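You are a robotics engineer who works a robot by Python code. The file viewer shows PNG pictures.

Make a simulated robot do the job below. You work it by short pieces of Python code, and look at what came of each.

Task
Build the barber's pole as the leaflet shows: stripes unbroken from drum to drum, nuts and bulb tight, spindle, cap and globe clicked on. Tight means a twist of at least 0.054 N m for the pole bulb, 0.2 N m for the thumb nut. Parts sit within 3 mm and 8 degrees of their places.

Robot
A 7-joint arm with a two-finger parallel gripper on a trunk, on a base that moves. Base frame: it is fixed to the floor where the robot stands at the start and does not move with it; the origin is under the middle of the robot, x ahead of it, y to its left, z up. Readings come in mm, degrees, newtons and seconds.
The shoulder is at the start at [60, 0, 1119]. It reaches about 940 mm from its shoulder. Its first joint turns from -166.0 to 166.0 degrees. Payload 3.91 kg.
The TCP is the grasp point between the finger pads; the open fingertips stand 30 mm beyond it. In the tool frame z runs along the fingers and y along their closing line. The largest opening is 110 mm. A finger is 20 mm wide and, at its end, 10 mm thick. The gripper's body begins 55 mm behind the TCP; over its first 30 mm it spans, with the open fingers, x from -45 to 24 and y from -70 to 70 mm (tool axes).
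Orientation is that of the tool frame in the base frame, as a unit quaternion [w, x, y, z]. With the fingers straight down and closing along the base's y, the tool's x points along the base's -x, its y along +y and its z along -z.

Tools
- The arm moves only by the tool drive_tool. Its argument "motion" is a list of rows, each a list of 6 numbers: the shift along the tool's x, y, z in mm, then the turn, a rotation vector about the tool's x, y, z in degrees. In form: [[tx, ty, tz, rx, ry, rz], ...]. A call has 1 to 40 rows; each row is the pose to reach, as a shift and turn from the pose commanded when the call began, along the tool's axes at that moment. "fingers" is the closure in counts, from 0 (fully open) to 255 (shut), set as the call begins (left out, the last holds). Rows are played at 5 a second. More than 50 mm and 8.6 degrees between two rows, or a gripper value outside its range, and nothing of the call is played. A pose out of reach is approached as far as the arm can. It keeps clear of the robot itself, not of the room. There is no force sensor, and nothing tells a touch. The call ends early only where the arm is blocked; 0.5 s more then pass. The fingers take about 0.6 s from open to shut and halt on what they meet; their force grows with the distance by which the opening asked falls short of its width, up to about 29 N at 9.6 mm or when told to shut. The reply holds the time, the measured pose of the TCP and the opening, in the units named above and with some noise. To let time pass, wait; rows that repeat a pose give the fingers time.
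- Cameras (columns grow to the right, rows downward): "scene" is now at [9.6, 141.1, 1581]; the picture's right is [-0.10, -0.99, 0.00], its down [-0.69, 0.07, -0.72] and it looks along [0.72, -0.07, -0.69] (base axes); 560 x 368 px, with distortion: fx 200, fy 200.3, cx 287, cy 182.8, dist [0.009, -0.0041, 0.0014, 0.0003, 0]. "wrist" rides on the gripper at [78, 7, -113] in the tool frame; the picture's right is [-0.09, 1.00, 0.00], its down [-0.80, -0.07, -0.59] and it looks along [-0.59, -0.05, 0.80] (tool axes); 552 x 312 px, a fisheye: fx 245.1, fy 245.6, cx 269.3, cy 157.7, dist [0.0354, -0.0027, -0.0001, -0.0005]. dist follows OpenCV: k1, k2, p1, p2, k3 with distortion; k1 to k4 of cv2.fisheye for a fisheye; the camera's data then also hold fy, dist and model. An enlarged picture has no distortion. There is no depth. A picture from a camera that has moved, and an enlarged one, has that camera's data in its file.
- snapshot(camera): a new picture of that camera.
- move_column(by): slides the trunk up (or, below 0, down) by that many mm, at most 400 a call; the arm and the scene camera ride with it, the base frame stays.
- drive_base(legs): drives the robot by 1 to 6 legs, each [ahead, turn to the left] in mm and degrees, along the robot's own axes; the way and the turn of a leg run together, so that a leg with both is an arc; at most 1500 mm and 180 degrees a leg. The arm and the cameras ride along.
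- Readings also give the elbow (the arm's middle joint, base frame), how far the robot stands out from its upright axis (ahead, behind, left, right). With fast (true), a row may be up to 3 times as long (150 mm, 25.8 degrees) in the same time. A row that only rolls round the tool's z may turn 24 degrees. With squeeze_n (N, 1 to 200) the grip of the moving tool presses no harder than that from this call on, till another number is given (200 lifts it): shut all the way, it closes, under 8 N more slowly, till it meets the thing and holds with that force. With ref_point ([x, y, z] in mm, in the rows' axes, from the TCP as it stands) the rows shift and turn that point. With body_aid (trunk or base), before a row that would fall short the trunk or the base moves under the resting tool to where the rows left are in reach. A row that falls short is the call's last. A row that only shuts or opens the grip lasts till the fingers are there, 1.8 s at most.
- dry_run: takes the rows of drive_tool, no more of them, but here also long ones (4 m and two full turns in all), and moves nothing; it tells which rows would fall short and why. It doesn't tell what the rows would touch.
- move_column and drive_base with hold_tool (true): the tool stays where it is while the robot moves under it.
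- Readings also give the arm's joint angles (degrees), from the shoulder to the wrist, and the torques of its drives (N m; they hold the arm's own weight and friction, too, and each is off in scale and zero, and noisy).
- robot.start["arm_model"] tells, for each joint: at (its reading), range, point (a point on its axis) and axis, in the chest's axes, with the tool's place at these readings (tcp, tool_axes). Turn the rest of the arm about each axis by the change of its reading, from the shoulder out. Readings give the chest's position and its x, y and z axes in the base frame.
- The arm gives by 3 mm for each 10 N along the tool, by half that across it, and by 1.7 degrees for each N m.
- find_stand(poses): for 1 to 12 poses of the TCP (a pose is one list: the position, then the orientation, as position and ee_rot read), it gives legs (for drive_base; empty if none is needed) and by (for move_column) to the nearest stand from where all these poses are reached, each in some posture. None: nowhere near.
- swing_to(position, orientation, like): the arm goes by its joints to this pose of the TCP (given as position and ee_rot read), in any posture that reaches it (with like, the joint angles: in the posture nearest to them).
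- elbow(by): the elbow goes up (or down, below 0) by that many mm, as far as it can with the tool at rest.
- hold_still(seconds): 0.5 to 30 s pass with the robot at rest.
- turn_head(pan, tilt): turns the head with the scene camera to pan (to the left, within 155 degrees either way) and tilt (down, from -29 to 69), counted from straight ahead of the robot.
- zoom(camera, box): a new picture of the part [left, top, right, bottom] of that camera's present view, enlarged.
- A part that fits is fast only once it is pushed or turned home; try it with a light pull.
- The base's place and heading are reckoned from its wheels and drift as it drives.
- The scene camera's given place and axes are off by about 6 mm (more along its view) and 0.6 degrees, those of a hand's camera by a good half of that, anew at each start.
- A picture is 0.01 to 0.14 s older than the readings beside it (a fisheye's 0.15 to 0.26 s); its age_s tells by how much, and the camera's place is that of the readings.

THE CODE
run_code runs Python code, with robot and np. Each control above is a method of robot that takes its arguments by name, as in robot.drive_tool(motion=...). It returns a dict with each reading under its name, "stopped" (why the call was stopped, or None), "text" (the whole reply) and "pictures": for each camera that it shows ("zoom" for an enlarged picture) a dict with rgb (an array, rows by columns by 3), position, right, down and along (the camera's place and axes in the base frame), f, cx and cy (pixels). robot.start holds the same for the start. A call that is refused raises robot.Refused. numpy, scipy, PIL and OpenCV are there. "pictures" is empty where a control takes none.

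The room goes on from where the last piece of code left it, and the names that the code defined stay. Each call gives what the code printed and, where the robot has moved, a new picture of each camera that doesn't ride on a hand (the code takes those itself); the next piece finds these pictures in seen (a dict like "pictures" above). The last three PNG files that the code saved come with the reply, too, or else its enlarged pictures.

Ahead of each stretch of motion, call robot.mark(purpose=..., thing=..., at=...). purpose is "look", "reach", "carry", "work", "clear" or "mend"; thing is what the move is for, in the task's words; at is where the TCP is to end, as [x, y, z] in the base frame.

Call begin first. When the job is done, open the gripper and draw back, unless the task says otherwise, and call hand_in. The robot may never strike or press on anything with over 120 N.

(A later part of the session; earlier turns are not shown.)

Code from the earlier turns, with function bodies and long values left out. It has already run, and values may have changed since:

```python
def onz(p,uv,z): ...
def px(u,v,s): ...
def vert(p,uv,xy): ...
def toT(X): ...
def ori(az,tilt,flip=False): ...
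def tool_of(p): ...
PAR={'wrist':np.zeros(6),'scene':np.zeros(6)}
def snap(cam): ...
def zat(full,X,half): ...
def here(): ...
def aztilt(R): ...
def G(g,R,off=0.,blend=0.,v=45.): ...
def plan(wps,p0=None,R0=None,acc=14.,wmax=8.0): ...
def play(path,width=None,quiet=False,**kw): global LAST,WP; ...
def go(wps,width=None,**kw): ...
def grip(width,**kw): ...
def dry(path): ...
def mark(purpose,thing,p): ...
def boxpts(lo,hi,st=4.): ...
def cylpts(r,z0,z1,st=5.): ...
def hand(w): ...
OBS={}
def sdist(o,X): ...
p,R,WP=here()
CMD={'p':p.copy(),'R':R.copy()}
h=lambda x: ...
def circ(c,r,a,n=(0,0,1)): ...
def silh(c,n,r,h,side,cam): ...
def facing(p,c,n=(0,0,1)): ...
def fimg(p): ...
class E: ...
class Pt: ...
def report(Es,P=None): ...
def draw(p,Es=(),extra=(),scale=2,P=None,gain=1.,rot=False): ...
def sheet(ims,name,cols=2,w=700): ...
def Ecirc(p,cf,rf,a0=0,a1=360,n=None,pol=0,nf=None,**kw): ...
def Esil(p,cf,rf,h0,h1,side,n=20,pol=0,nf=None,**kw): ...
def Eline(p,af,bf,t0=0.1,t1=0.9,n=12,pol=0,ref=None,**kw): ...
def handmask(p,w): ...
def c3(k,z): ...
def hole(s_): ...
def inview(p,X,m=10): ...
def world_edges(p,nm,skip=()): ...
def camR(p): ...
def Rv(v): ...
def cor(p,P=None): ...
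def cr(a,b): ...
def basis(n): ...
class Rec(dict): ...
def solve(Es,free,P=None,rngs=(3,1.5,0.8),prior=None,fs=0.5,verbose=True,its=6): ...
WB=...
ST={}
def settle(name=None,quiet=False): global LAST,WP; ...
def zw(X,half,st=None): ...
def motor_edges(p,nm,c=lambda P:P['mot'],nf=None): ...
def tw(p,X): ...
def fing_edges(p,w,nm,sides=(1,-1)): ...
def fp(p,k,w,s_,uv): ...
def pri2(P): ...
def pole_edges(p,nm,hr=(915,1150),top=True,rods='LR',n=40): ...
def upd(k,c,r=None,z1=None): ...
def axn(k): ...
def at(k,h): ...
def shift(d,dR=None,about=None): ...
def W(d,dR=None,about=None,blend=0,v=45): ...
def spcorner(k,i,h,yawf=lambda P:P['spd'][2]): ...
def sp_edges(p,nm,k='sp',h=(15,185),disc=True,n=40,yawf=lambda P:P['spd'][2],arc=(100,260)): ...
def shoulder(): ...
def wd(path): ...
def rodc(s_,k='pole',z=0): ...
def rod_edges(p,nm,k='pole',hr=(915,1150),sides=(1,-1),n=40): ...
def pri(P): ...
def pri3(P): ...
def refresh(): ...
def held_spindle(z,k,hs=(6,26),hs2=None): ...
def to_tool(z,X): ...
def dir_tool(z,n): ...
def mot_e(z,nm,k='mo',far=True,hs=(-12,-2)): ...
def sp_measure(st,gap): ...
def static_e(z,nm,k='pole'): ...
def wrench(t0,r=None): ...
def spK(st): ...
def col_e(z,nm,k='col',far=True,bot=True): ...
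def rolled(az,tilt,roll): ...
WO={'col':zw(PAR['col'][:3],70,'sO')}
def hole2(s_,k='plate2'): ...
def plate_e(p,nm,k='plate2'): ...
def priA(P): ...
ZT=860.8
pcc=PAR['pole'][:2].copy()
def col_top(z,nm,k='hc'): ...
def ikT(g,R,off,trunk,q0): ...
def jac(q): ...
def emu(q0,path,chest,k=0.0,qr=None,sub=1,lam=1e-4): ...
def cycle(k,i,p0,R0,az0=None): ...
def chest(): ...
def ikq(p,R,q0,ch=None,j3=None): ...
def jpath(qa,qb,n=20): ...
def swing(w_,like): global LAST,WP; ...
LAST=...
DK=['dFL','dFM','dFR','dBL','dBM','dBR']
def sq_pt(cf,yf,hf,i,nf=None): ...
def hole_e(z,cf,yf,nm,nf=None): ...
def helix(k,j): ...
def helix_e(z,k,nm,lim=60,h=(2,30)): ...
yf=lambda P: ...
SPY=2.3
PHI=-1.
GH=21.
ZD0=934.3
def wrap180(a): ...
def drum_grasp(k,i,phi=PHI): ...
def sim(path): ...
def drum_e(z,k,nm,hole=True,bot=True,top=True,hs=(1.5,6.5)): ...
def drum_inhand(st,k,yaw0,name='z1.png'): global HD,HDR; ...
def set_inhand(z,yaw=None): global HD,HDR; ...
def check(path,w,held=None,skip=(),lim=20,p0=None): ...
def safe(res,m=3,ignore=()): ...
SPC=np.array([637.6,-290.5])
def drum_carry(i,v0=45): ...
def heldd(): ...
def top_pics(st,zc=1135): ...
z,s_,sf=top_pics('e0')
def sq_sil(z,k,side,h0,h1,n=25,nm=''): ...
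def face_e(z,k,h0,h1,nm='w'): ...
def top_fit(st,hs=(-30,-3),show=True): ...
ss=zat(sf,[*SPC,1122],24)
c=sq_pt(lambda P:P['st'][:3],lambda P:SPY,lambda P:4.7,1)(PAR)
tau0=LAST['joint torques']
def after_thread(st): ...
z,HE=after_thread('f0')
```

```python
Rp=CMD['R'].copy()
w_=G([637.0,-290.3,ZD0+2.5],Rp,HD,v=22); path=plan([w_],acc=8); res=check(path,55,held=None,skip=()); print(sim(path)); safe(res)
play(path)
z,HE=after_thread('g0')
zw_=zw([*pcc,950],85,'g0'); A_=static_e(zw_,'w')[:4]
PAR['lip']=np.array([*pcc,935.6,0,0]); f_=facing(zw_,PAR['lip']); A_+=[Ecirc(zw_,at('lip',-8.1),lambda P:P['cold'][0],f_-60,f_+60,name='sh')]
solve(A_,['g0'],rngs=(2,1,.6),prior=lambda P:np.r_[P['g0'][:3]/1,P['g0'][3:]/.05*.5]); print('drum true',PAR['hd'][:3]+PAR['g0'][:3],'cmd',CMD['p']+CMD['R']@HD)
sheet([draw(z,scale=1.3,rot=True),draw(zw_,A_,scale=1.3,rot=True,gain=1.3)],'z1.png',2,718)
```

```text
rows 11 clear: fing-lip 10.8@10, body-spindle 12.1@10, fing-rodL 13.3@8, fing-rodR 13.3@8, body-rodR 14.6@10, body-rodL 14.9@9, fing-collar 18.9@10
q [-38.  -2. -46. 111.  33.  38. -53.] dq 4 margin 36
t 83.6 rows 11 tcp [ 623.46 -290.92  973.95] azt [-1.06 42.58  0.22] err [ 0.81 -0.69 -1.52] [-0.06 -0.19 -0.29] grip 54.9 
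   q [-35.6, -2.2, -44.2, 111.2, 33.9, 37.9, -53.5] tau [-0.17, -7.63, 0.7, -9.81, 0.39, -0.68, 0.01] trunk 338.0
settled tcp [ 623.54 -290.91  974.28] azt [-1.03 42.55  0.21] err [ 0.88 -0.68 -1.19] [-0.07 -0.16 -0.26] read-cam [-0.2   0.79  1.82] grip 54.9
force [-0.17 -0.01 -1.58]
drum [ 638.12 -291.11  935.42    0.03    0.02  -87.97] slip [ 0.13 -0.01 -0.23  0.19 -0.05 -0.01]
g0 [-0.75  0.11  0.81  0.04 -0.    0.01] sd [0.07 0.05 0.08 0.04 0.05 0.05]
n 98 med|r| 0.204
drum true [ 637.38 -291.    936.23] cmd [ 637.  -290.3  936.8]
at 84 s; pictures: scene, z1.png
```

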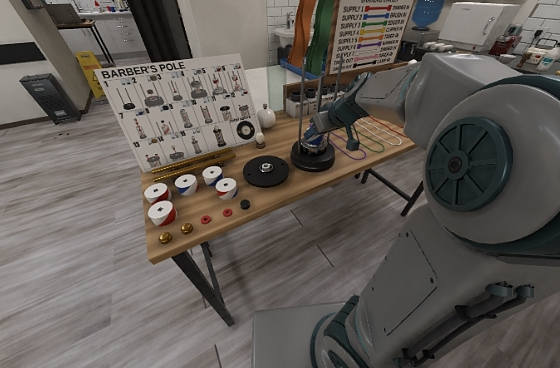

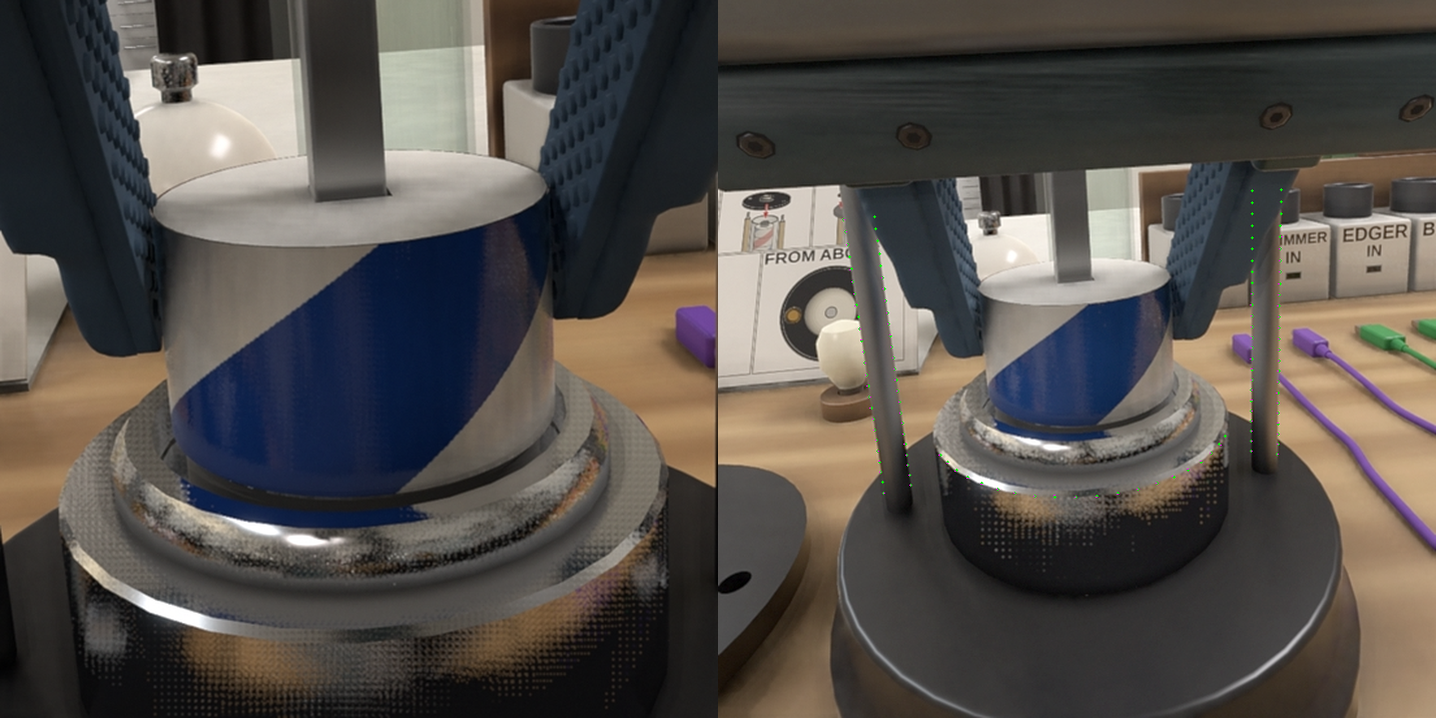

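```python
go([W([0,0.3,-1.5],v=3)],quiet=True); mark('clear','drum',CMD['p']); grip(64)
OBS['stack']=('cyl',*SPC,28,ZT,ZD0+32)
def drums_now(keys,ref=('w1','w2')):
    sf=snap('scene'); PAR['sx']=np.zeros(6); Es=[]; pics=[]
    s_=zat(sf,[650,90,880],110); s_['st']='sx'
    Rf=[e for e in world_edges(s_,'r',skip=DK+['plate','ring','mot'])]+[e for e in plate_e(zat(sf,[*PAR['plate2'][:2],875],70)|{'st':'sx'},'p')]
    solve(Rf,[('sx',[0,1,2])],rngs=(3,1.5,.7),prior=lambda P:P['sx'][:3]/2,verbose=['sx'])
    for k in keys:
        z=zat(sf,[*PAR[k],885],40); z['st']='sx'; cf=c3(k,lambda P:P['drum'][1]); old=np.r_[PAR[k],PAR['y'+k]]
        E1=[Ecirc(z,cf,lambda P:P['drum'][0],pol=-1,thr=15,n=48,name=k)]; solve(E1,[k],rngs=(6,3,1),verbose=False)
        E2=hole_e(z,cf,lambda P,k=k:P['y'+k][0],k); solve(E1+E2,[k,'y'+k],rngs=(1.5,.8),verbose=False)
        new=np.r_[PAR[k],PAR['y'+k]]; print(k,new,'change',new-old,'pts',E1[0].ok.sum(),np.median(np.abs(E1[0].res(PAR))).round(2)); pics.append(draw(z,E1+E2,scale=1))
        if np.abs(new-old)[:2].max()<1 and abs(new[2]-old[2])<1.5: PAR[k][:]=old[:2]; PAR['y'+k][0]=old[2]
        upd(k,PAR[k])
    return pics
pics=drums_now(['dFR','dFL','dBM','dBR','dBL']); sheet(pics,'z1.png',3,400)
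def to_drum(k,i,phi=PHI,w=64,gh=GH):
    az,Rd,g=drum_grasp(k,i,phi); g[2]=ZT+gh; wg=G(g,Rd,22,v=16); g0=CMD['p']+CMD['R'][:,2]*22
    zmid=max(g0[2]+10,1000)
    wps=[G(g0+[-52,0,22],CMD['R'],22,blend=22,v=28),G([585,-160,zmid],ori(-5+az*.15,34),22,blend=80),G(g+[0,0,55],Rd,22+30,blend=45),G(g+[0,0,12],Rd,22+8,blend=10,v=22),wg]
    path=plan(wps); res=check(path,w,skip=(k,)); print('az',round(az,1),sim(path),dry(path)); return path,wg,res
path,wg,res=to_drum('dFR',1)
```

```text
t 85.1 rows 1 tcp [ 622.42 -290.5   974.63] azt [-1.04 42.58  0.27] err [-0.24 -0.57  0.67] [-0.01 -0.18 -0.27] grip 63.8 
   q [-35.6, -2.1, -44.2, 111.3, 34.0, 37.8, -53.6] tau [-0.66, -7.34, 1.15, -9.42, 0.4, -0.5, 0.03] trunk 338.0
sx [ 0.27  0.01 -1.01  0.    0.    0.  ] sd [0.14 0.06 0.12]
n 115 med|r| 0.147
dFR [623.53  19.4  358.38] change [-0.09 -0.03  0.32] pts 48 0.42
dFL [618.7  186.93 131.52] change [-1.35 -3.46  1.49] pts 48 0.44
dBM [696.22 114.29 200.27] change [-0.28 -0.1   0.05] pts 48 0.32
dBR [696.37  38.27 295.24] change [-0.37  0.05  0.01] pts 48 0.31
dBL [696.01 190.38 105.18] change [-0.28 -0.23  0.12] pts 48 0.35
rows 14 clear: fing-stack 3.7@0, fing-table 8.3@13, fing-rodL 11.7@0, fing-rodR 12.4@0, fing-lip 13.3@0
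az -5.2 q [-12.  -7.  31. 129. -38.  22.  57.] dq 14 margin 18 every row is in reach
at 85 s; pictures: scene, z1.png
```

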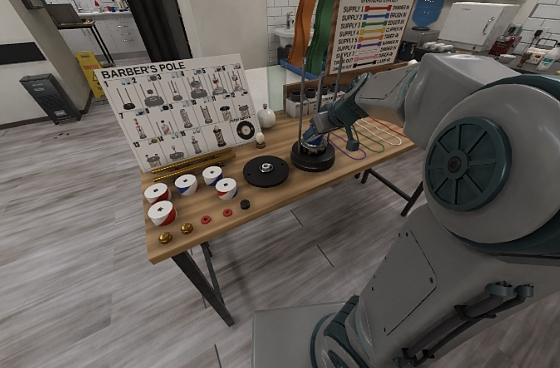

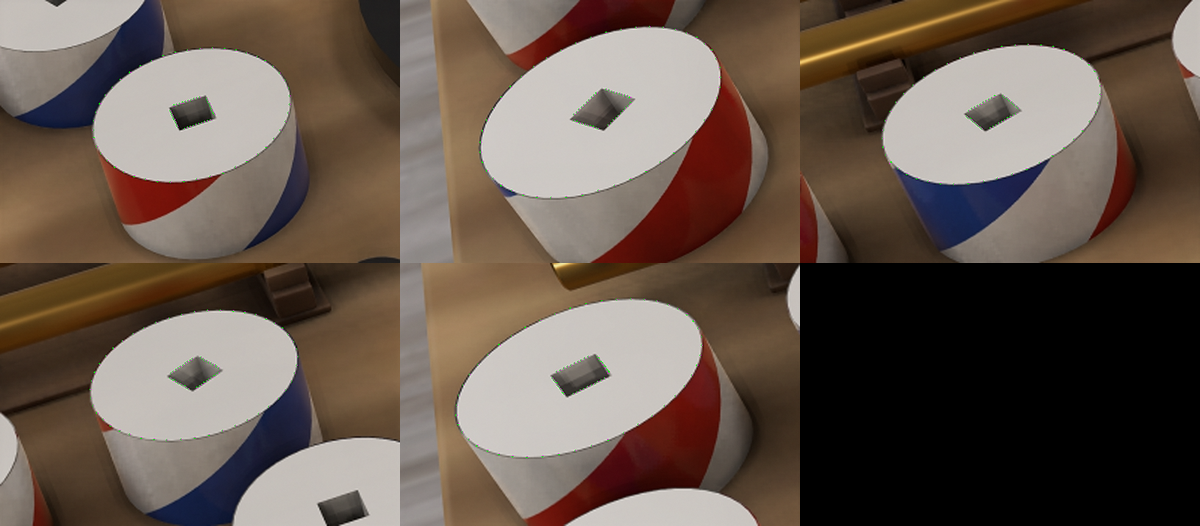

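```python
def station(name):
    global WP
    p,R,WP=here(); ST[name]=dict(p=p,R=R,read=toT(LAST['position']),cmd=CMD['p'].copy(),w=LAST['grip_width'],full=WP); PAR[name]=np.zeros(6)
def fetch(k,i,path,wg,w=64):
    mark('reach','drum',wg); r=play(path,w); assert not r['stopped']
    grip(0,squeeze_n=16); assert 53.5<LAST['grip_width']<57,LAST['grip_width']
    station('d%d'%i); z,HE=drum_inhand('d%d'%i,k,PAR['y'+k][0]); set_inhand(z); draw(z,HE,scale=1,rot=True).save('z2.png')
    OBS.pop(k)
def bring(i):
    path,wp=drum_carry(i); print('place az/tilt',aztilt(wp['R'])); assert abs(aztilt(wp['R'])[0])<9
    res=check(path,55,held=heldd()); safe(res,3,('held-table',)); print(sim(path)); d=dry(path); assert d.startswith('every'),d
    mark('carry','drum',G([*SPC,ZD0+32*i],wp['R'],HD)); r=play(path); assert not r['stopped']
    settle('e%d'%i); return top_fit('e%d'%i)
safe(res); fetch('dFR',1,path,wg)
SPC0=SPC.copy(); SPC=np.array([636.6,-290.3])
off=bring(1)
```

```text
t 88.4 rows 14 tcp [606.31  21.59 897.34] azt [-5.52 42.4   0.08] err [-2.51  0.8  -0.68] [ 0.09  0.09 -0.28] grip 63.8 
   q [-15.2, -6.5, 28.6, 128.9, -39.3, 22.3, 58.0] tau [0.02, -6.54, 0.28, -8.21, -0.21, -0.5, 0.0] trunk 338.0
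t 89.9 rows 1 tcp [607.9   20.63 897.65] azt [-5.24 42.23  0.02] err [-0.92 -0.16 -0.37] [0.04 0.27 0.  ] grip 54.9 
   q [-15.2, -6.4, 28.5, 128.8, -39.0, 22.2, 57.4] tau [0.39, -6.62, 0.24, -9.09, -0.34, -0.45, 0.05] trunk 338.0
hd [622.03  19.33 861.15   0.15  -0.02 358.56] sd [0.06 0.02 0.02 0.03 0.04 0.08]
hy [358.42] sd [0.46]
n 158 med|r| 0.216
ws 8 mean 1.10 mad 1.17 | ws 7 mean 1.03 mad 1.03 | wt 21 mean 0.33 mad 0.33 | wt 21 mean -0.03 mad 0.18 | wb 22 mean -0.52 mad 0.52 | wx1 22 mean 0.13 mad 0.13 | wx2 17 mean -0.46 mad 0.46 | wh 10 mean 0.24 mad 0.24 | wh 10 mean 0.16 mad 0.16 | wh 10 mean 0.06 mad 0.06 | wh 10 mean 0.12 mad 0.12 | 
in tool [14.03 -0.02 36.56]
place az/tilt [-1.45 42.38  0.02]
rows 16 clear: held-table 11.5@0, fing-rodL 16.1@15, fing-rodR 16.8@14, held-rodL 17.8@10, fing-table 19.1@0
q [-14.  -0. -24.  76.  23.  68. -34.] dq 10 margin 19
t 93.5 rows 16 tcp [ 622.36 -291.29 1178.18] azt [-1.69 42.42  0.08] err [ 0.04 -1.36  0.22] [ 0.06 -0.04 -0.23] grip 54.9 
   q [-13.6, 0.3, -23.2, 75.3, 23.0, 68.4, -33.9] tau [-0.6, -9.53, 1.06, -9.08, 0.44, -0.7, 0.02] trunk 338.0
settled tcp [ 622.3  -291.14 1178.4 ] azt [-1.68 42.38  0.08] err [-0.02 -1.21  0.44] [ 0.06 -0.   -0.23] read-cam [1.63 0.87 0.1 ] grip 54.9
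drum [ 636.63 -291.45 1141.9     0.04   -0.1     2.2 ] slip [ 0.06  0.07 -0.04  0.04 -0.04  0.13]
st [ 635.99 -290.9  1126.      0.      0.  ] sd [0.09 0.01]
e1s [ 0.39 -1.95 -1.62  0.    0.    0.  ] sd [0.39 0.32 0.13]
ffw [4.68] sd [0.01]
n 278 med|r| 0.123
wf1 25 mean 0.00 mad 0.08 | wf-1 18 mean -0.00 mad 0.10 | s1sq 23 mean -0.05 mad 0.17 | s-1sq 25 mean -0.05 mad 0.16 | 
drum-spindle [ 0.64 -0.54] tilt [ 0.04 -0.11] yaw -0.0758792611887884 z 1141.902237688367
at 94 s; pictures: scene, z2.png, z1.png
```

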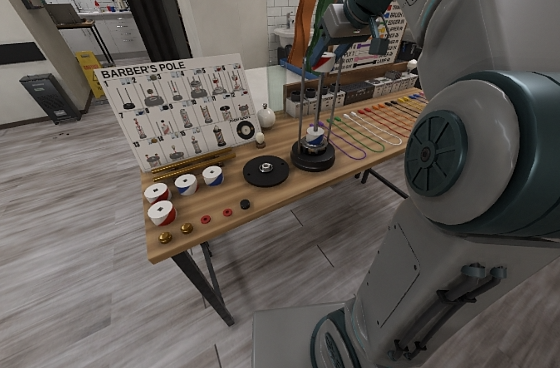

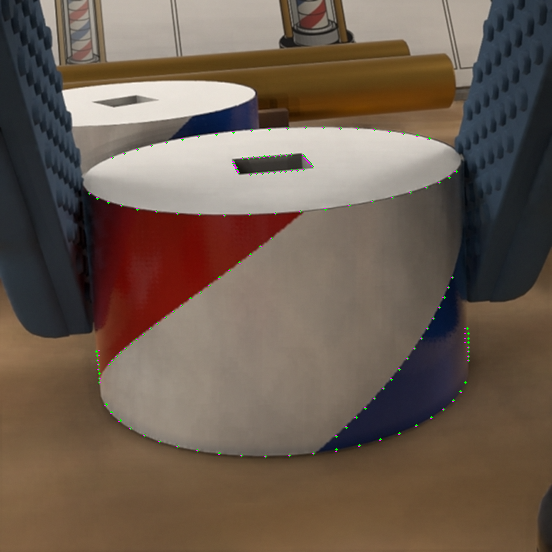

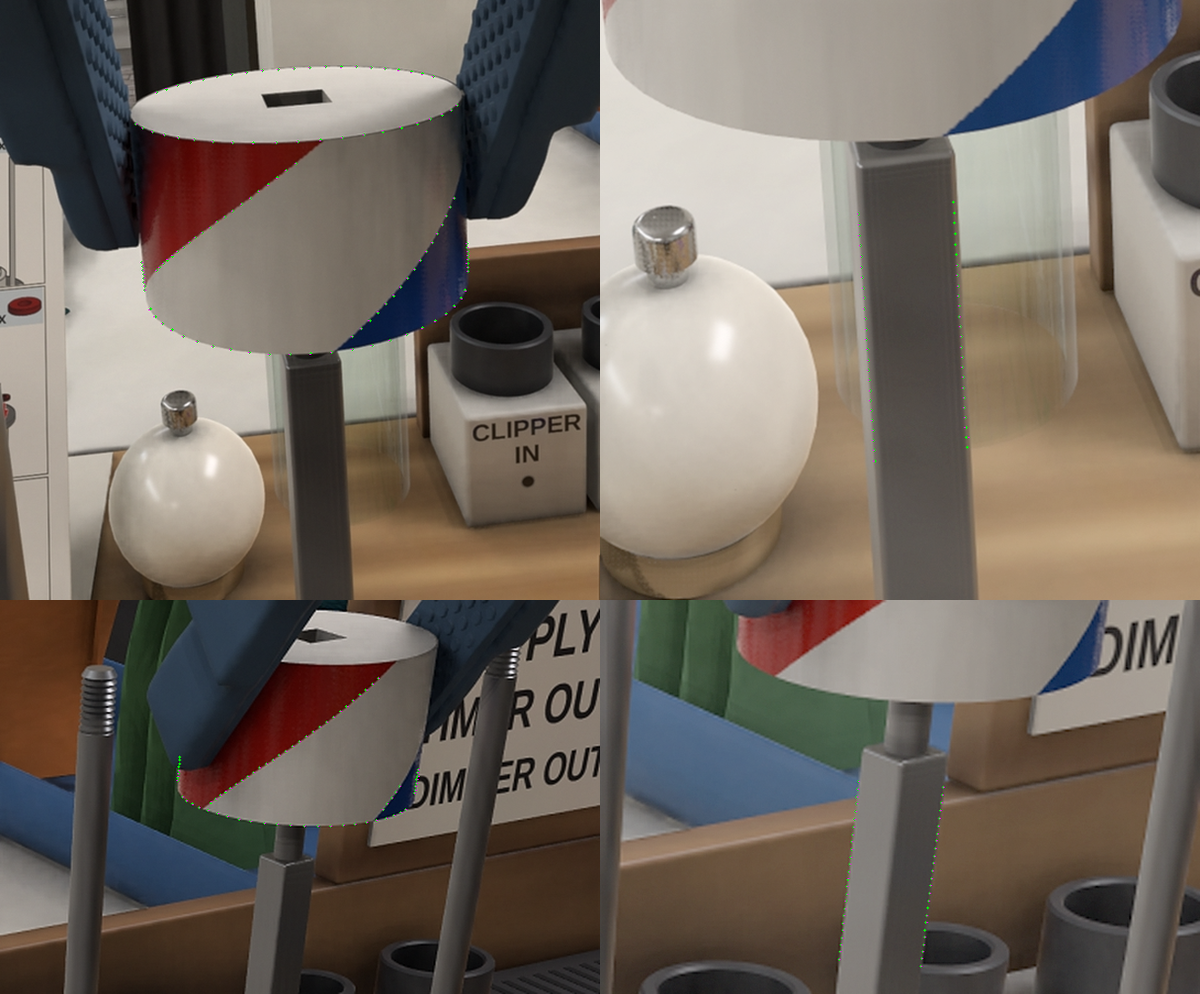

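```python
def inhand_check():
    station('tmp'); tp,tR=tool_of(WP); z=zw(tp+tR@HD+[0,0,10],48); z.pop('mask'); Rd=tR@HDR; n=Rd[:,2]
    PAR['hd']=np.r_[tp+tR@HD,np.degrees(n[:2]/n[2]),np.degrees(np.arctan2(Rd[1,0],Rd[0,0]))]; h0=PAR['hd'].copy()
    HE=drum_e(z,'hd','w'); solve(HE,['hd'],rngs=(2.5,1.2,.5),prior=lambda P:(P['hd'][3:5]-h0[3:5])/2,verbose=False)
    F=wrench(tau0)[0]; sl=PAR['hd']-h0; print('force',F,'slip',sl,'z',PAR['hd'][2].round(1)); return F,sl,z
def thread(i,off):
    global tau0
    tau0=LAST['joint torques']; c=-(off-np.array([.35,-.2]))
    go([W([*c,-3],v=4,blend=1.5),W([*c,-20],v=5)])
    F,sl,z=inhand_check(); assert abs(F[2])<5 and np.abs(sl[:3]).max()<1 and PAR['hd'][2]<1124.5
    w_=G([636.9,-290.3,ZD0+32*i+1.2],CMD['R'],HD,v=24); path=plan([w_],acc=8); safe(check(path,55))
    play(path); F,sl,z=inhand_check()
    zz=zw([*SPC,ZD0+32*i],55); sheet([draw(zz,scale=1.3,rot=True)],'z1.png',1,718)
thread(1,off)
```

```text
t 95.5 rows 5 tcp [ 622.77 -290.15 1157.78] azt [-1.57 42.37 -0.01] err [ 0.73 -0.56 -0.18] [-0.03  0.02 -0.11] grip 54.9 
   q [-13.8, -1.0, -22.7, 80.2, 22.8, 64.8, -34.9] tau [-0.93, -9.25, 1.04, -8.84, 0.38, -0.76, 0.07] trunk 338.0
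force [-0.7  -0.63  1.15] slip [ 0.03  0.04 -0.    0.04  0.    0.04] z 1121.3
rows 9 clear: fing-stack 8.8@8, body-spindle 12.1@7, fing-rodL 12.9@6, fing-rodR 13.8@8, body-rodL 14.2@8, body-rodR 15.3@8
t 97.7 rows 9 tcp [ 623.05 -288.88 1002.94] azt [-1.57 42.49  0.09] err [ 0.43  1.05 -1.02] [ 0.07 -0.1  -0.12] grip 54.9 
   q [-13.9, -2.8, -22.4, 107.3, 30.6, 41.7, -48.7] tau [-0.58, -8.47, 0.83, -9.52, 0.23, -0.46, 0.03] trunk 338.0
force [-1.86  1.11 -0.18] slip [ 0.05  0.07 -0.08  0.17  0.01  0.07] z 966.4
at 98 s; pictures: scene, z1.png
```

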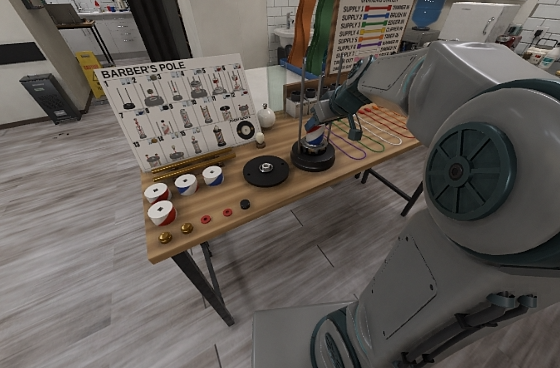

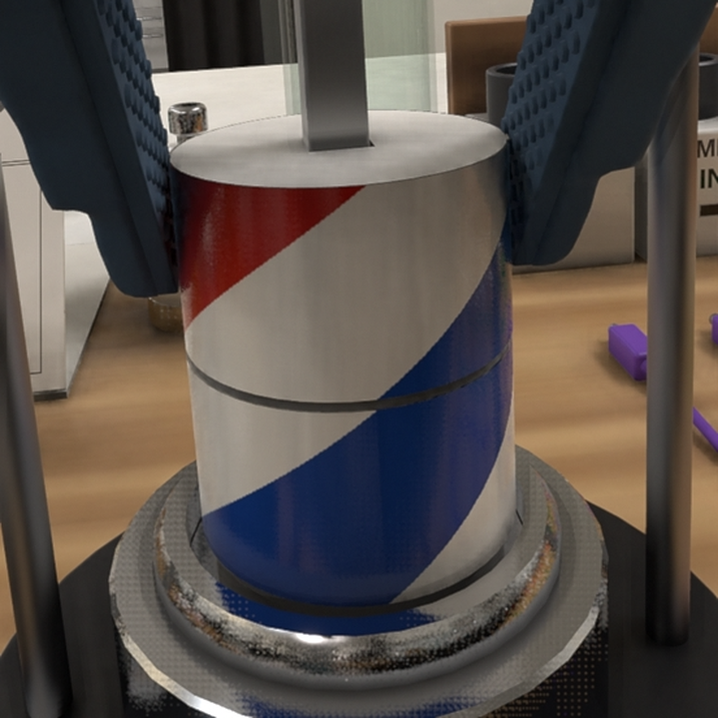

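```python
def release(i):
    mark('clear','drum',CMD['p']); grip(64); OBS['stack']=('cyl',*SPC,28,ZT,ZD0+32*(i+1))
    zz=zw([*SPC,ZD0+32*i],55); draw(zz,scale=1,rot=True).save('z3.png')
release(1)
pics=drums_now(['dFL','dBM','dBR','dBL'])
path,wg,res=to_drum('dFL',2)
```

```text
t 98.2 rows 1 tcp [ 623.2  -288.99 1002.68] azt [-1.58 42.42  0.1 ] err [ 0.58  0.94 -1.29] [ 0.08 -0.03 -0.13] grip 63.5 
   q [-13.9, -2.7, -22.4, 107.3, 30.5, 41.7, -48.6] tau [-0.73, -8.66, 1.01, -9.9, 0.35, -0.49, 0.09] trunk 338.0
sx [ 0.62  0.06 -1.33  0.    0.    0.  ] sd [0.14 0.06 0.13]
n 115 med|r| 0.144
dFL [618.74 186.82 131.37] change [ 0.04 -0.12 -0.15] pts 48 0.6
dBM [696.17 114.29 200.41] change [-0.33 -0.11  0.19] pts 48 0.34
dBR [696.45  38.19 295.21] change [-0.29 -0.02 -0.03] pts 48 0.39
dBL [695.95 190.33 105.13] change [-0.33 -0.29  0.07] pts 48 0.47
rows 17 clear: fing-stack 3.8@0, fing-n1 5.4@16, fing-table 8.3@16, fing-rodL 12.1@0, fing-rodR 12.1@0
az 38.2 q [-35.   1.  18. 121.  22.  16. -28.] dq 9 margin 26 every row is in reach
at 98 s; pictures: scene, z3.png
```

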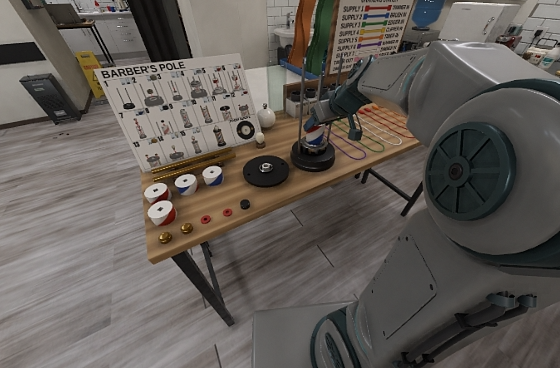

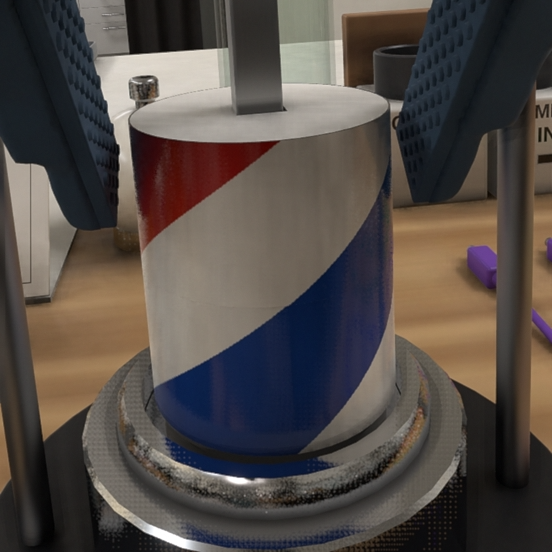

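```python
sf=snap('scene'); sn=zat(sf,[557,180,872],50); sn['st']='sx'; sc=zat(sf,[555,20,868],50); sc['st']='sx'
wn=WO['dr']; wn2=WB['dr2']
sheet([draw(sn,extra=[circ([556,208,ZT],15,np.arange(0,360,15)),circ([556,156,ZT],15,np.arange(0,360,15))],scale=2),draw(sc,extra=[circ([556,-12,ZT],13,np.arange(0,360,15))],scale=2)],'z1.png',1,1120)
```

```text
at 98 s; pictures: z1.png
```

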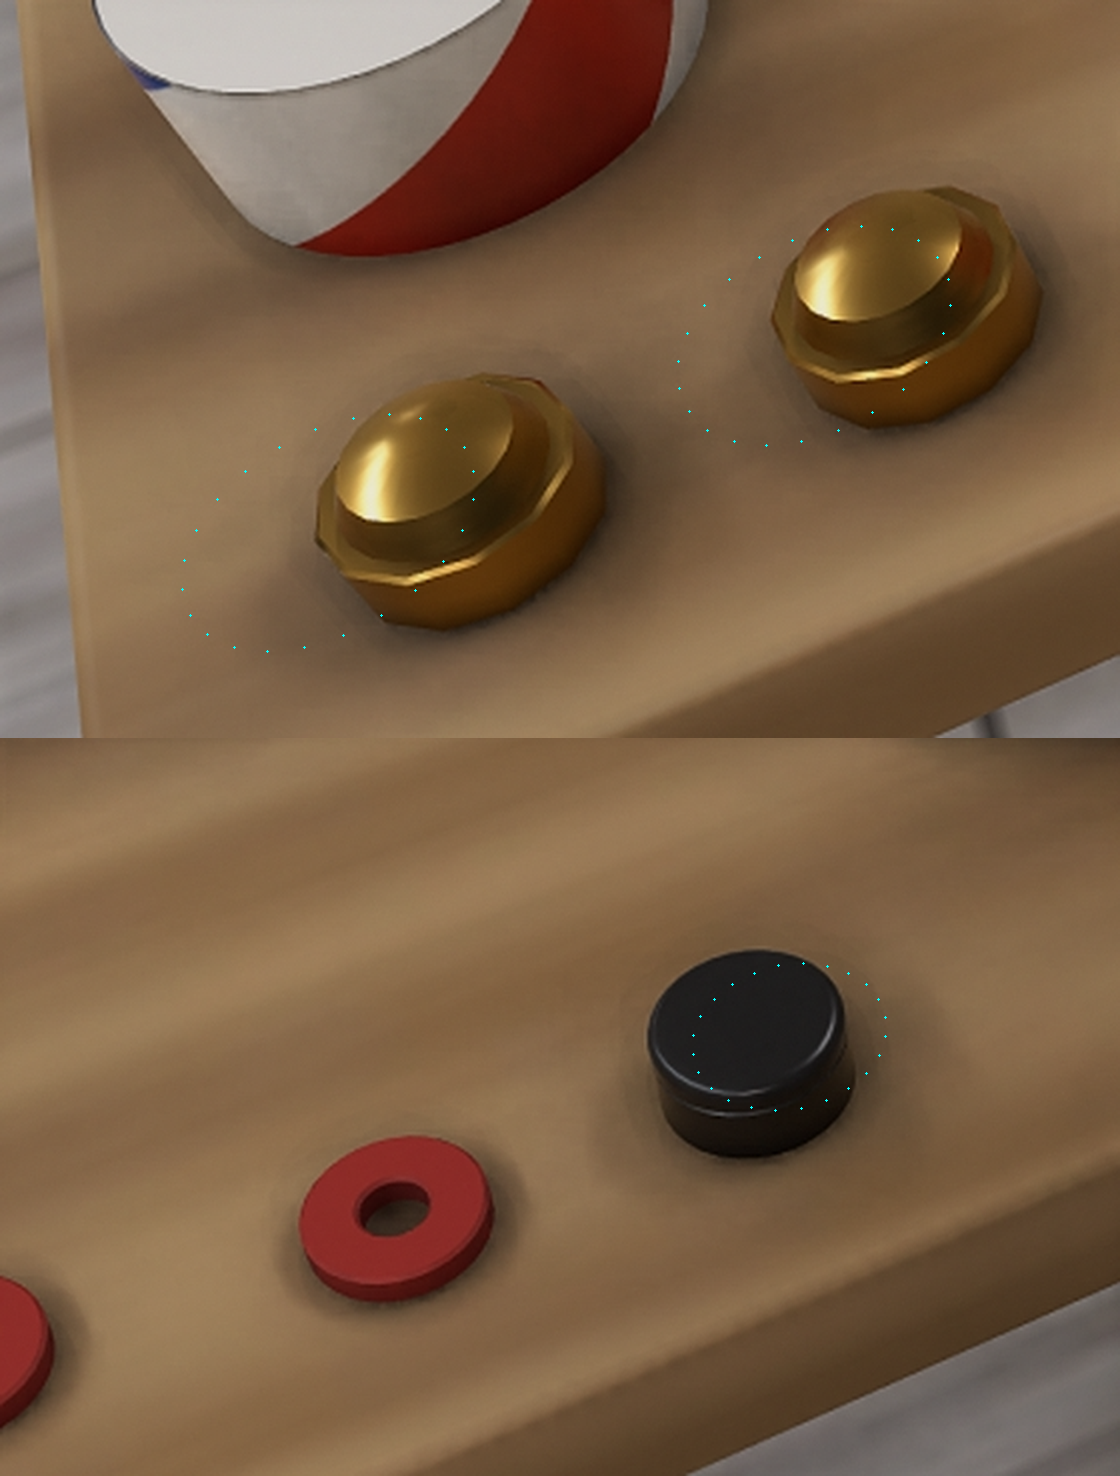

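```python
q=cor(sn)
for nm,uv in (('n1',(447,480)),('n2',(897,286))): print(nm,onz(q,px(*uv,2),ZT+10))
PAR['n1']=onz(q,px(447,480,2),ZT+10)[:2]; PAR['n2']=onz(q,px(897,286,2),ZT+10)[:2]
PAR['cap']=onz(cor(sc),px(746,1026-738,2),ZT+13)[:2]; print(PAR['cap'])
for k in ('n1','n2'): OBS[k]=('cyl',*PAR[k],14.5,ZT,ZT+11); OBS[k+'d']=('cyl',*PAR[k],11,ZT,ZT+21)
OBS['cap']=('cyl',*PAR['cap'],13.5,ZT,ZT+14)
path,wg,res=to_drum('dFL',2); safe(res)
fetch('dFL',2,path,wg)
off=bring(2)
```

```text
n1 [547.75 192.93 870.8 ]
n2 [549.42 144.77 870.8 ]
[549.24  -4.96]
rows 17 clear: fing-stack 3.8@0, fing-table 8.3@16, fing-rodL 12.1@0, fing-rodR 12.1@0
az 38.2 q [-35.   1.  18. 121.  22.  16. -28.] dq 9 margin 26 every row is in reach
t 102.1 rows 17 tcp [607.26 177.29 898.36] azt [38.24 42.54  0.08] err [ 0.24 -0.44  0.34] [0.08 0.02 0.03] grip 63.5 
   q [-37.3, 1.8, 15.8, 121.0, 22.5, 16.4, -29.0] tau [-0.04, -10.15, 0.81, -8.61, 0.16, -0.73, -0.04] trunk 338.0
t 103.0 rows 1 tcp [607.44 177.29 898.5 ] azt [38.22 42.55  0.06] err [ 0.42 -0.45  0.48] [ 0.08 -0.01 -0.  ] grip 54.9 
   q [-37.3, 1.7, 15.8, 121.0, 22.4, 16.4, -28.9] tau [-0.79, -10.68, 1.05, -8.56, 0.25, -0.77, -0.03] trunk 338.0
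hd [617.71 185.44 861.56   0.06   0.06 131.45] sd [0.05 0.03 0.02 0.03 0.03 0.07]
hy [131.53] sd [0.46]
n 158 med|r| 0.116
ws 8 mean 0.03 mad 0.03 | ws 6 mean 0.47 mad 0.47 | wt 21 mean 0.13 mad 0.16 | wt 21 mean -0.02 mad 0.10 | wb 23 mean -0.08 mad 0.14 | wx0 22 mean -0.03 mad 0.19 | wx1 17 mean -0.01 mad 0.13 | wh 10 mean 0.04 mad 0.05 | wh 10 mean 0.13 mad 0.13 | wh 10 mean 0.09 mad 0.09 | wh 10 mean 0.03 mad 0.03 | 
in tool [15.33  0.02 36.08]
place az/tilt [-0.96 42.64  0.07]
rows 19 clear: held-table 10.6@0, fing-rodL 16.1@18, fing-rodR 16.3@18, held-rodL 18.5@15, fing-table 18.8@0
q [ -9.   0. -19.  76.  24.  68. -35.] dq 7 margin 27
t 107.3 rows 19 tcp [ 623.29 -289.59 1176.31] azt [-0.82 42.85 -0.03] err [-0.15  0.56 -2.12] [-0.1  -0.21  0.14] grip 54.8 
   q [-6.7, 0.2, -16.5, 75.8, 23.8, 68.0, -35.0] tau [-0.65, -10.52, 1.09, -8.82, 0.4, -0.79, 0.09] trunk 338.0
settled tcp [ 623.41 -289.5  1176.35] azt [-0.81 42.83 -0.01] err [-0.03  0.64 -2.08] [-0.08 -0.19  0.15] read-cam [ 0.96 -0.53  1.35] grip 54.8
drum [ 636.9  -289.75 1139.35   -0.18    0.01   92.4 ] slip [ 0.21 -0.07 -0.11  0.01 -0.07 -0.05]
st [ 637.08 -289.19 1126.      0.      0.  ] sd [0.09 0.01]
e2s [ 1.66 -0.34 -3.11  0.    0.    0.  ] sd [0.41 0.33 0.14]
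ffw [4.67] sd [0.01]
n 271 med|r| 0.125
wf1 25 mean 0.01 mad 0.03 | wf-1 14 mean -0.02 mad 0.16 | s1sq 22 mean -0.06 mad 0.11 | s-1sq 25 mean -0.01 mad 0.15 | 
drum-spindle [-0.19 -0.56] tilt [-0.18 -0.  ] yaw 90.05782499390506 z 1139.3520881653274
at 108 s; pictures: scene, z2.png, z1.png
```

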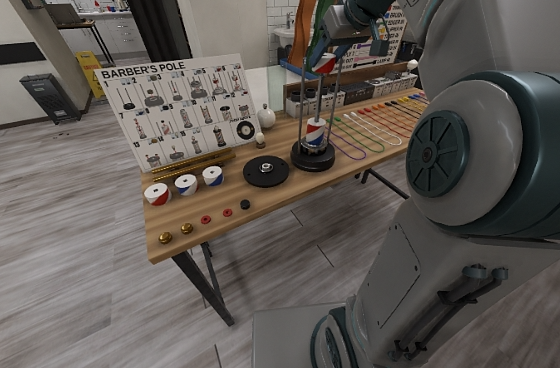

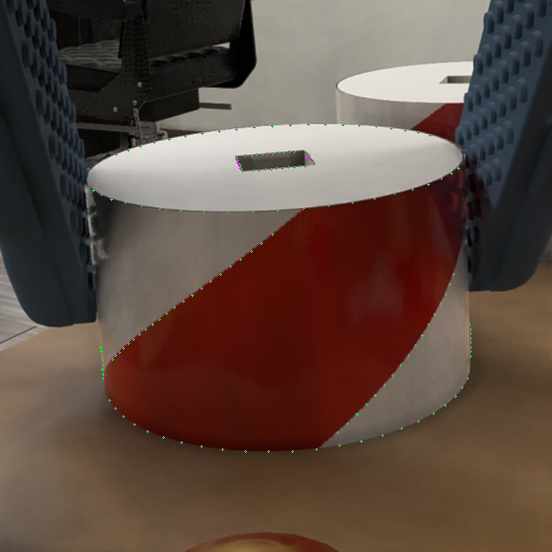

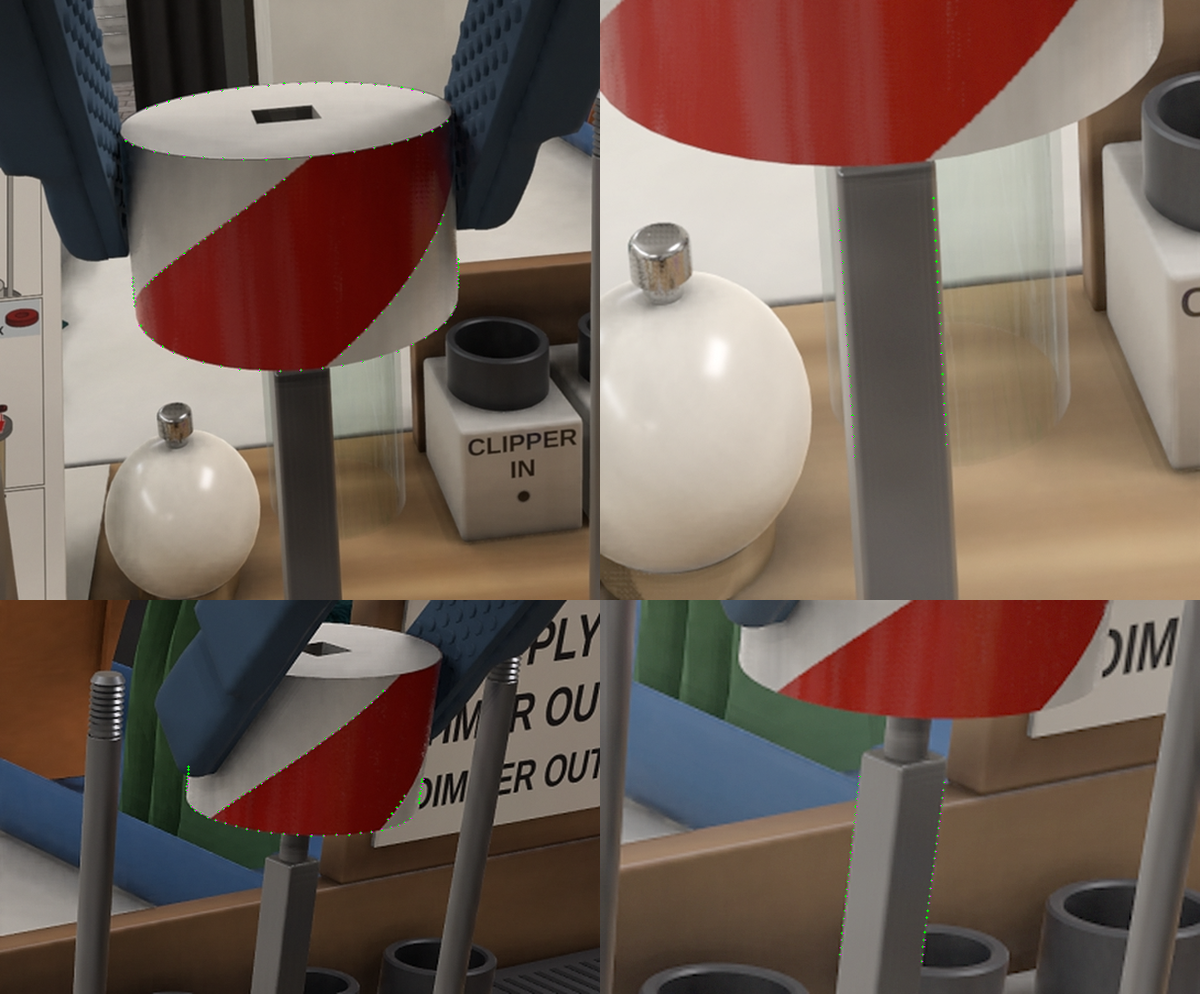

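```python
thread(2,off)
assert abs(wrench(tau0)[0][2])<8
release(2)
pics=drums_now(['dBM','dBR','dBL'])
for phi,w,gh in ((-1,63,21),(-7,62,24),(-7,62,26)):
    path,wg,res=to_drum('dBM',3,phi,w,gh)
```

```text
t 109.3 rows 5 tcp [ 623.61 -289.71 1158.6 ] azt [-0.92 42.81  0.03] err [-0.37  0.07  0.17] [-0.04 -0.17  0.05] grip 54.8 
   q [-6.9, -0.8, -16.2, 80.2, 23.9, 64.8, -36.2] tau [-0.4, -9.46, 0.85, -9.49, 0.47, -0.69, 0.08] trunk 338.0
force [-1.24  0.28 -0.95] slip [ 0.22 -0.1  -0.14  0.01 -0.06 -0.08] z 1121.6
rows 8 clear: fing-stack 9.3@7, body-spindle 11.3@5, fing-rodL 12.3@0, fing-rodR 13.0@6, body-rodL 13.8@3, body-rodR 13.9@4
t 111.3 rows 8 tcp [ 623.06 -289.89 1036.78] azt [-0.9  42.85  0.16] err [-0.68  0.25  0.35] [ 0.09 -0.21  0.07] grip 54.8 
   q [-7.0, -3.1, -16.0, 102.7, 29.5, 46.4, -46.8] tau [0.08, -8.97, 0.42, -8.58, 0.34, -0.59, -0.1] trunk 338.0
force [-0.29  1.36  1.46] slip [ 0.14 -0.1  -0.12  0.14  0.02 -0.14] z 999.8
t 111.9 rows 1 tcp [ 622.97 -290.11 1036.45] azt [-0.92 42.84  0.2 ] err [-0.77  0.04  0.02] [ 0.13 -0.2   0.04] grip 63.8 
   q [-7.0, -3.1, -16.1, 102.7, 29.5, 46.4, -46.8] tau [-0.77, -9.71, 0.84, -9.55, 0.4, -0.67, 0.01] trunk 338.0
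sx [ 0.71 -0.02 -1.37  0.    0.    0.  ] sd [0.14 0.06 0.13]
n 115 med|r| 0.155
dBM [696.15 114.27 200.3 ] change [-0.35 -0.13  0.08] pts 48 0.32
dBR [696.3   38.31 295.23] change [-0.44  0.1  -0.01] pts 48 0.41
dBL [695.93 190.3  105.11] change [-0.36 -0.32  0.05] pts 48 0.45
rows 16 clear: fing-dBR -1.2@15, fing-stack 3.3@0, fing-dBL 4.8@15, fing-table 8.3@15, fing-rodL 12.6@0, fing-rodR 12.6@0
az 16.9 q [-21.   7.  28. 115. -25.  18.  27.] dq 10 margin 32 every row is in reach
rows 16 clear: fing-dBR 2.6@15, fing-stack 2.8@0, fing-dBL 5.9@15, fing-table 11.3@15, fing-rodL 13.1@0, fing-rodR 13.1@0
az 10.9 q [-18.   8.  34. 114. -41.  22.  47.] dq 11 margin 33 every row is in reach
rows 16 clear: fing-stack 2.8@0, fing-dBR 4.2@15, fing-dBL 5.9@15, fing-rodL 13.1@0, fing-rodR 13.1@0, fing-table 13.3@15
az 10.9 q [-18.   8.  34. 114. -40.  22.  47.] dq 11 margin 33 every row is in reach
at 112 s; pictures: scene, z1.png, z3.png
```

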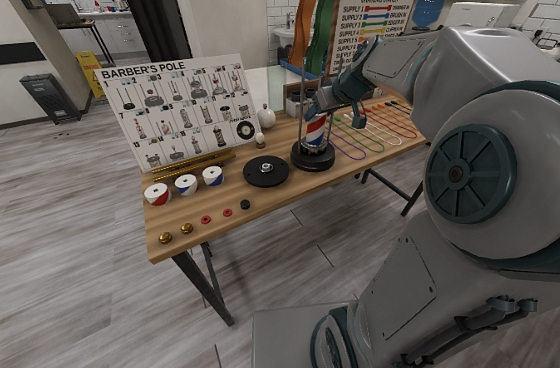

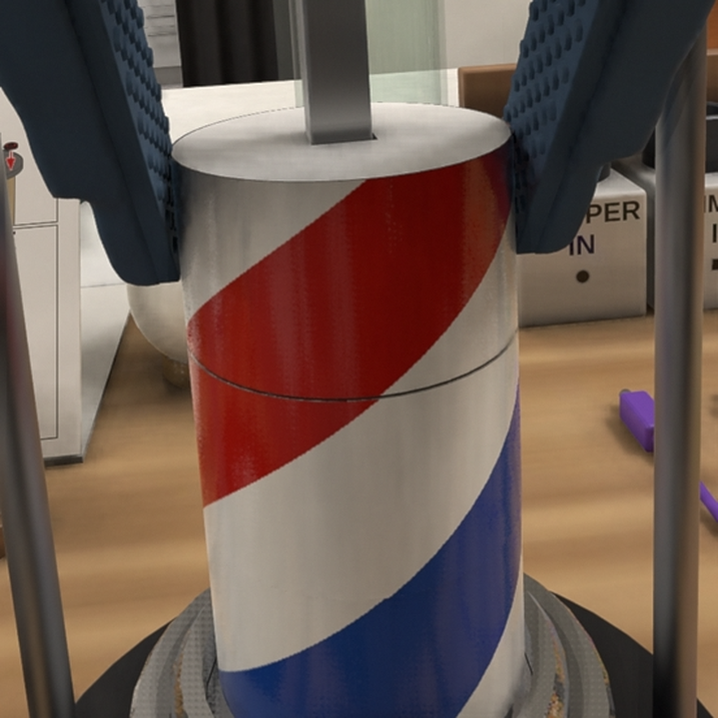

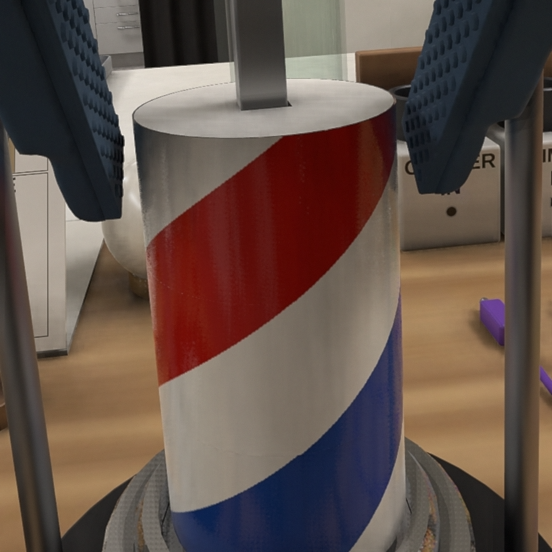

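```python
path,wg,res=to_drum('dBM',3,-7,64,27.5); safe(res)
fetch('dBM',3,path,wg)
off=bring(3)
```

```text
rows 16 clear: fing-stack 3.8@0, fing-dBR 4.8@15, fing-dBL 4.9@15, fing-rodL 12.1@0, fing-rodR 12.1@0, fing-table 14.8@15
az 10.9 q [-17.   8.  34. 114. -39.  22.  46.] dq 11 margin 33 every row is in reach
t 115.6 rows 16 tcp [682.37 111.78 904.52] azt [11.01 42.44  0.09] err [0.46 0.2  0.  ] [0.08 0.08 0.1 ] grip 63.8 
   q [-19.2, 7.9, 32.1, 113.5, -38.4, 22.3, 45.2] tau [-0.93, -11.71, 1.1, -8.71, -0.21, -0.66, 0.05] trunk 338.0
t 116.5 rows 1 tcp [682.49 112.   904.19] azt [10.99 42.42  0.08] err [ 0.58  0.42 -0.33] [0.06 0.09 0.08] grip 54.9 
   q [-19.3, 8.0, 32.1, 113.5, -38.6, 22.3, 45.3] tau [-0.94, -11.23, 1.47, -9.18, -0.22, -0.61, 0.08] trunk 338.0
hd [695.57 114.51 860.7    0.06  -0.   200.63] sd [0.06 0.02 0.02 0.03 0.03 0.07]
hy [200.24] sd [0.5]
n 157 med|r| 0.17
ws 8 mean -0.16 mad 0.18 | ws 8 mean 0.04 mad 0.04 | wt 21 mean 0.34 mad 0.34 | wt 20 mean -0.03 mad 0.12 | wb 21 mean -0.20 mad 0.23 | wx0 15 mean -0.75 mad 0.75 | wx3 24 mean 0.09 mad 0.12 | wh 10 mean 0.05 mad 0.05 | wh 10 mean 0.09 mad 0.09 | wh 10 mean 0.21 mad 0.21 | wh 10 mean -0.05 mad 0.05 | 
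in tool [19.5  -0.09 41.09]
place az/tilt [-7.21 42.48  0.07]
rows 18 clear: fing-dBR 9.8@0, fing-dBL 10.2@0, held-table 10.5@0, fing-rodL 16.1@17, fing-rodR 16.4@16, held-rodL 18.2@14, held-dBR 19.8@0
q [ 10.  -1.   2.  76.  18.  67. -26.] dq 8 margin 34
t 120.5 rows 18 tcp [ 623.01 -289.61 1184.62] azt [-7.24 42.31  0.15] err [-0.34 -1.03 -0.35] [ 0.1   0.15 -0.03] grip 54.9 
   q [8.5, -0.5, 1.0, 75.3, 18.0, 66.7, -26.0] tau [-0.9, -10.0, 0.83, -9.35, 0.27, -0.72, 0.06] trunk 338.0
settled tcp [ 623.12 -289.52 1184.81] azt [-7.23 42.27  0.16] err [-0.22 -0.93 -0.16] [ 0.13  0.2  -0.02] read-cam [0.07 0.79 0.59] grip 54.9
drum [ 636.27 -291.16 1141.22    0.3    -0.1  -177.67] slip [ 0.05 -0.02 -0.07  0.1   0.02  0.05]
st [ 637.36 -290.17 1126.      0.      0.  ] sd [0.1  0.02]
e3s [ 1.6  -1.   -1.41  0.    0.    0.  ] sd [0.4  0.32 0.14]
ffw [4.7] sd [0.01]
n 288 med|r| 0.184
wf1 25 mean -0.01 mad 0.05 | wf-1 24 mean -0.03 mad 0.18 | s1sq 23 mean -0.10 mad 0.22 | s-1sq 25 mean -0.08 mad 0.16 | 
drum-spindle [-1.09 -0.97] tilt [ 0.27 -0.17] yaw -179.89982096136768 z 1141.2313999495525
at 121 s; pictures: scene, z2.png, z1.png
```

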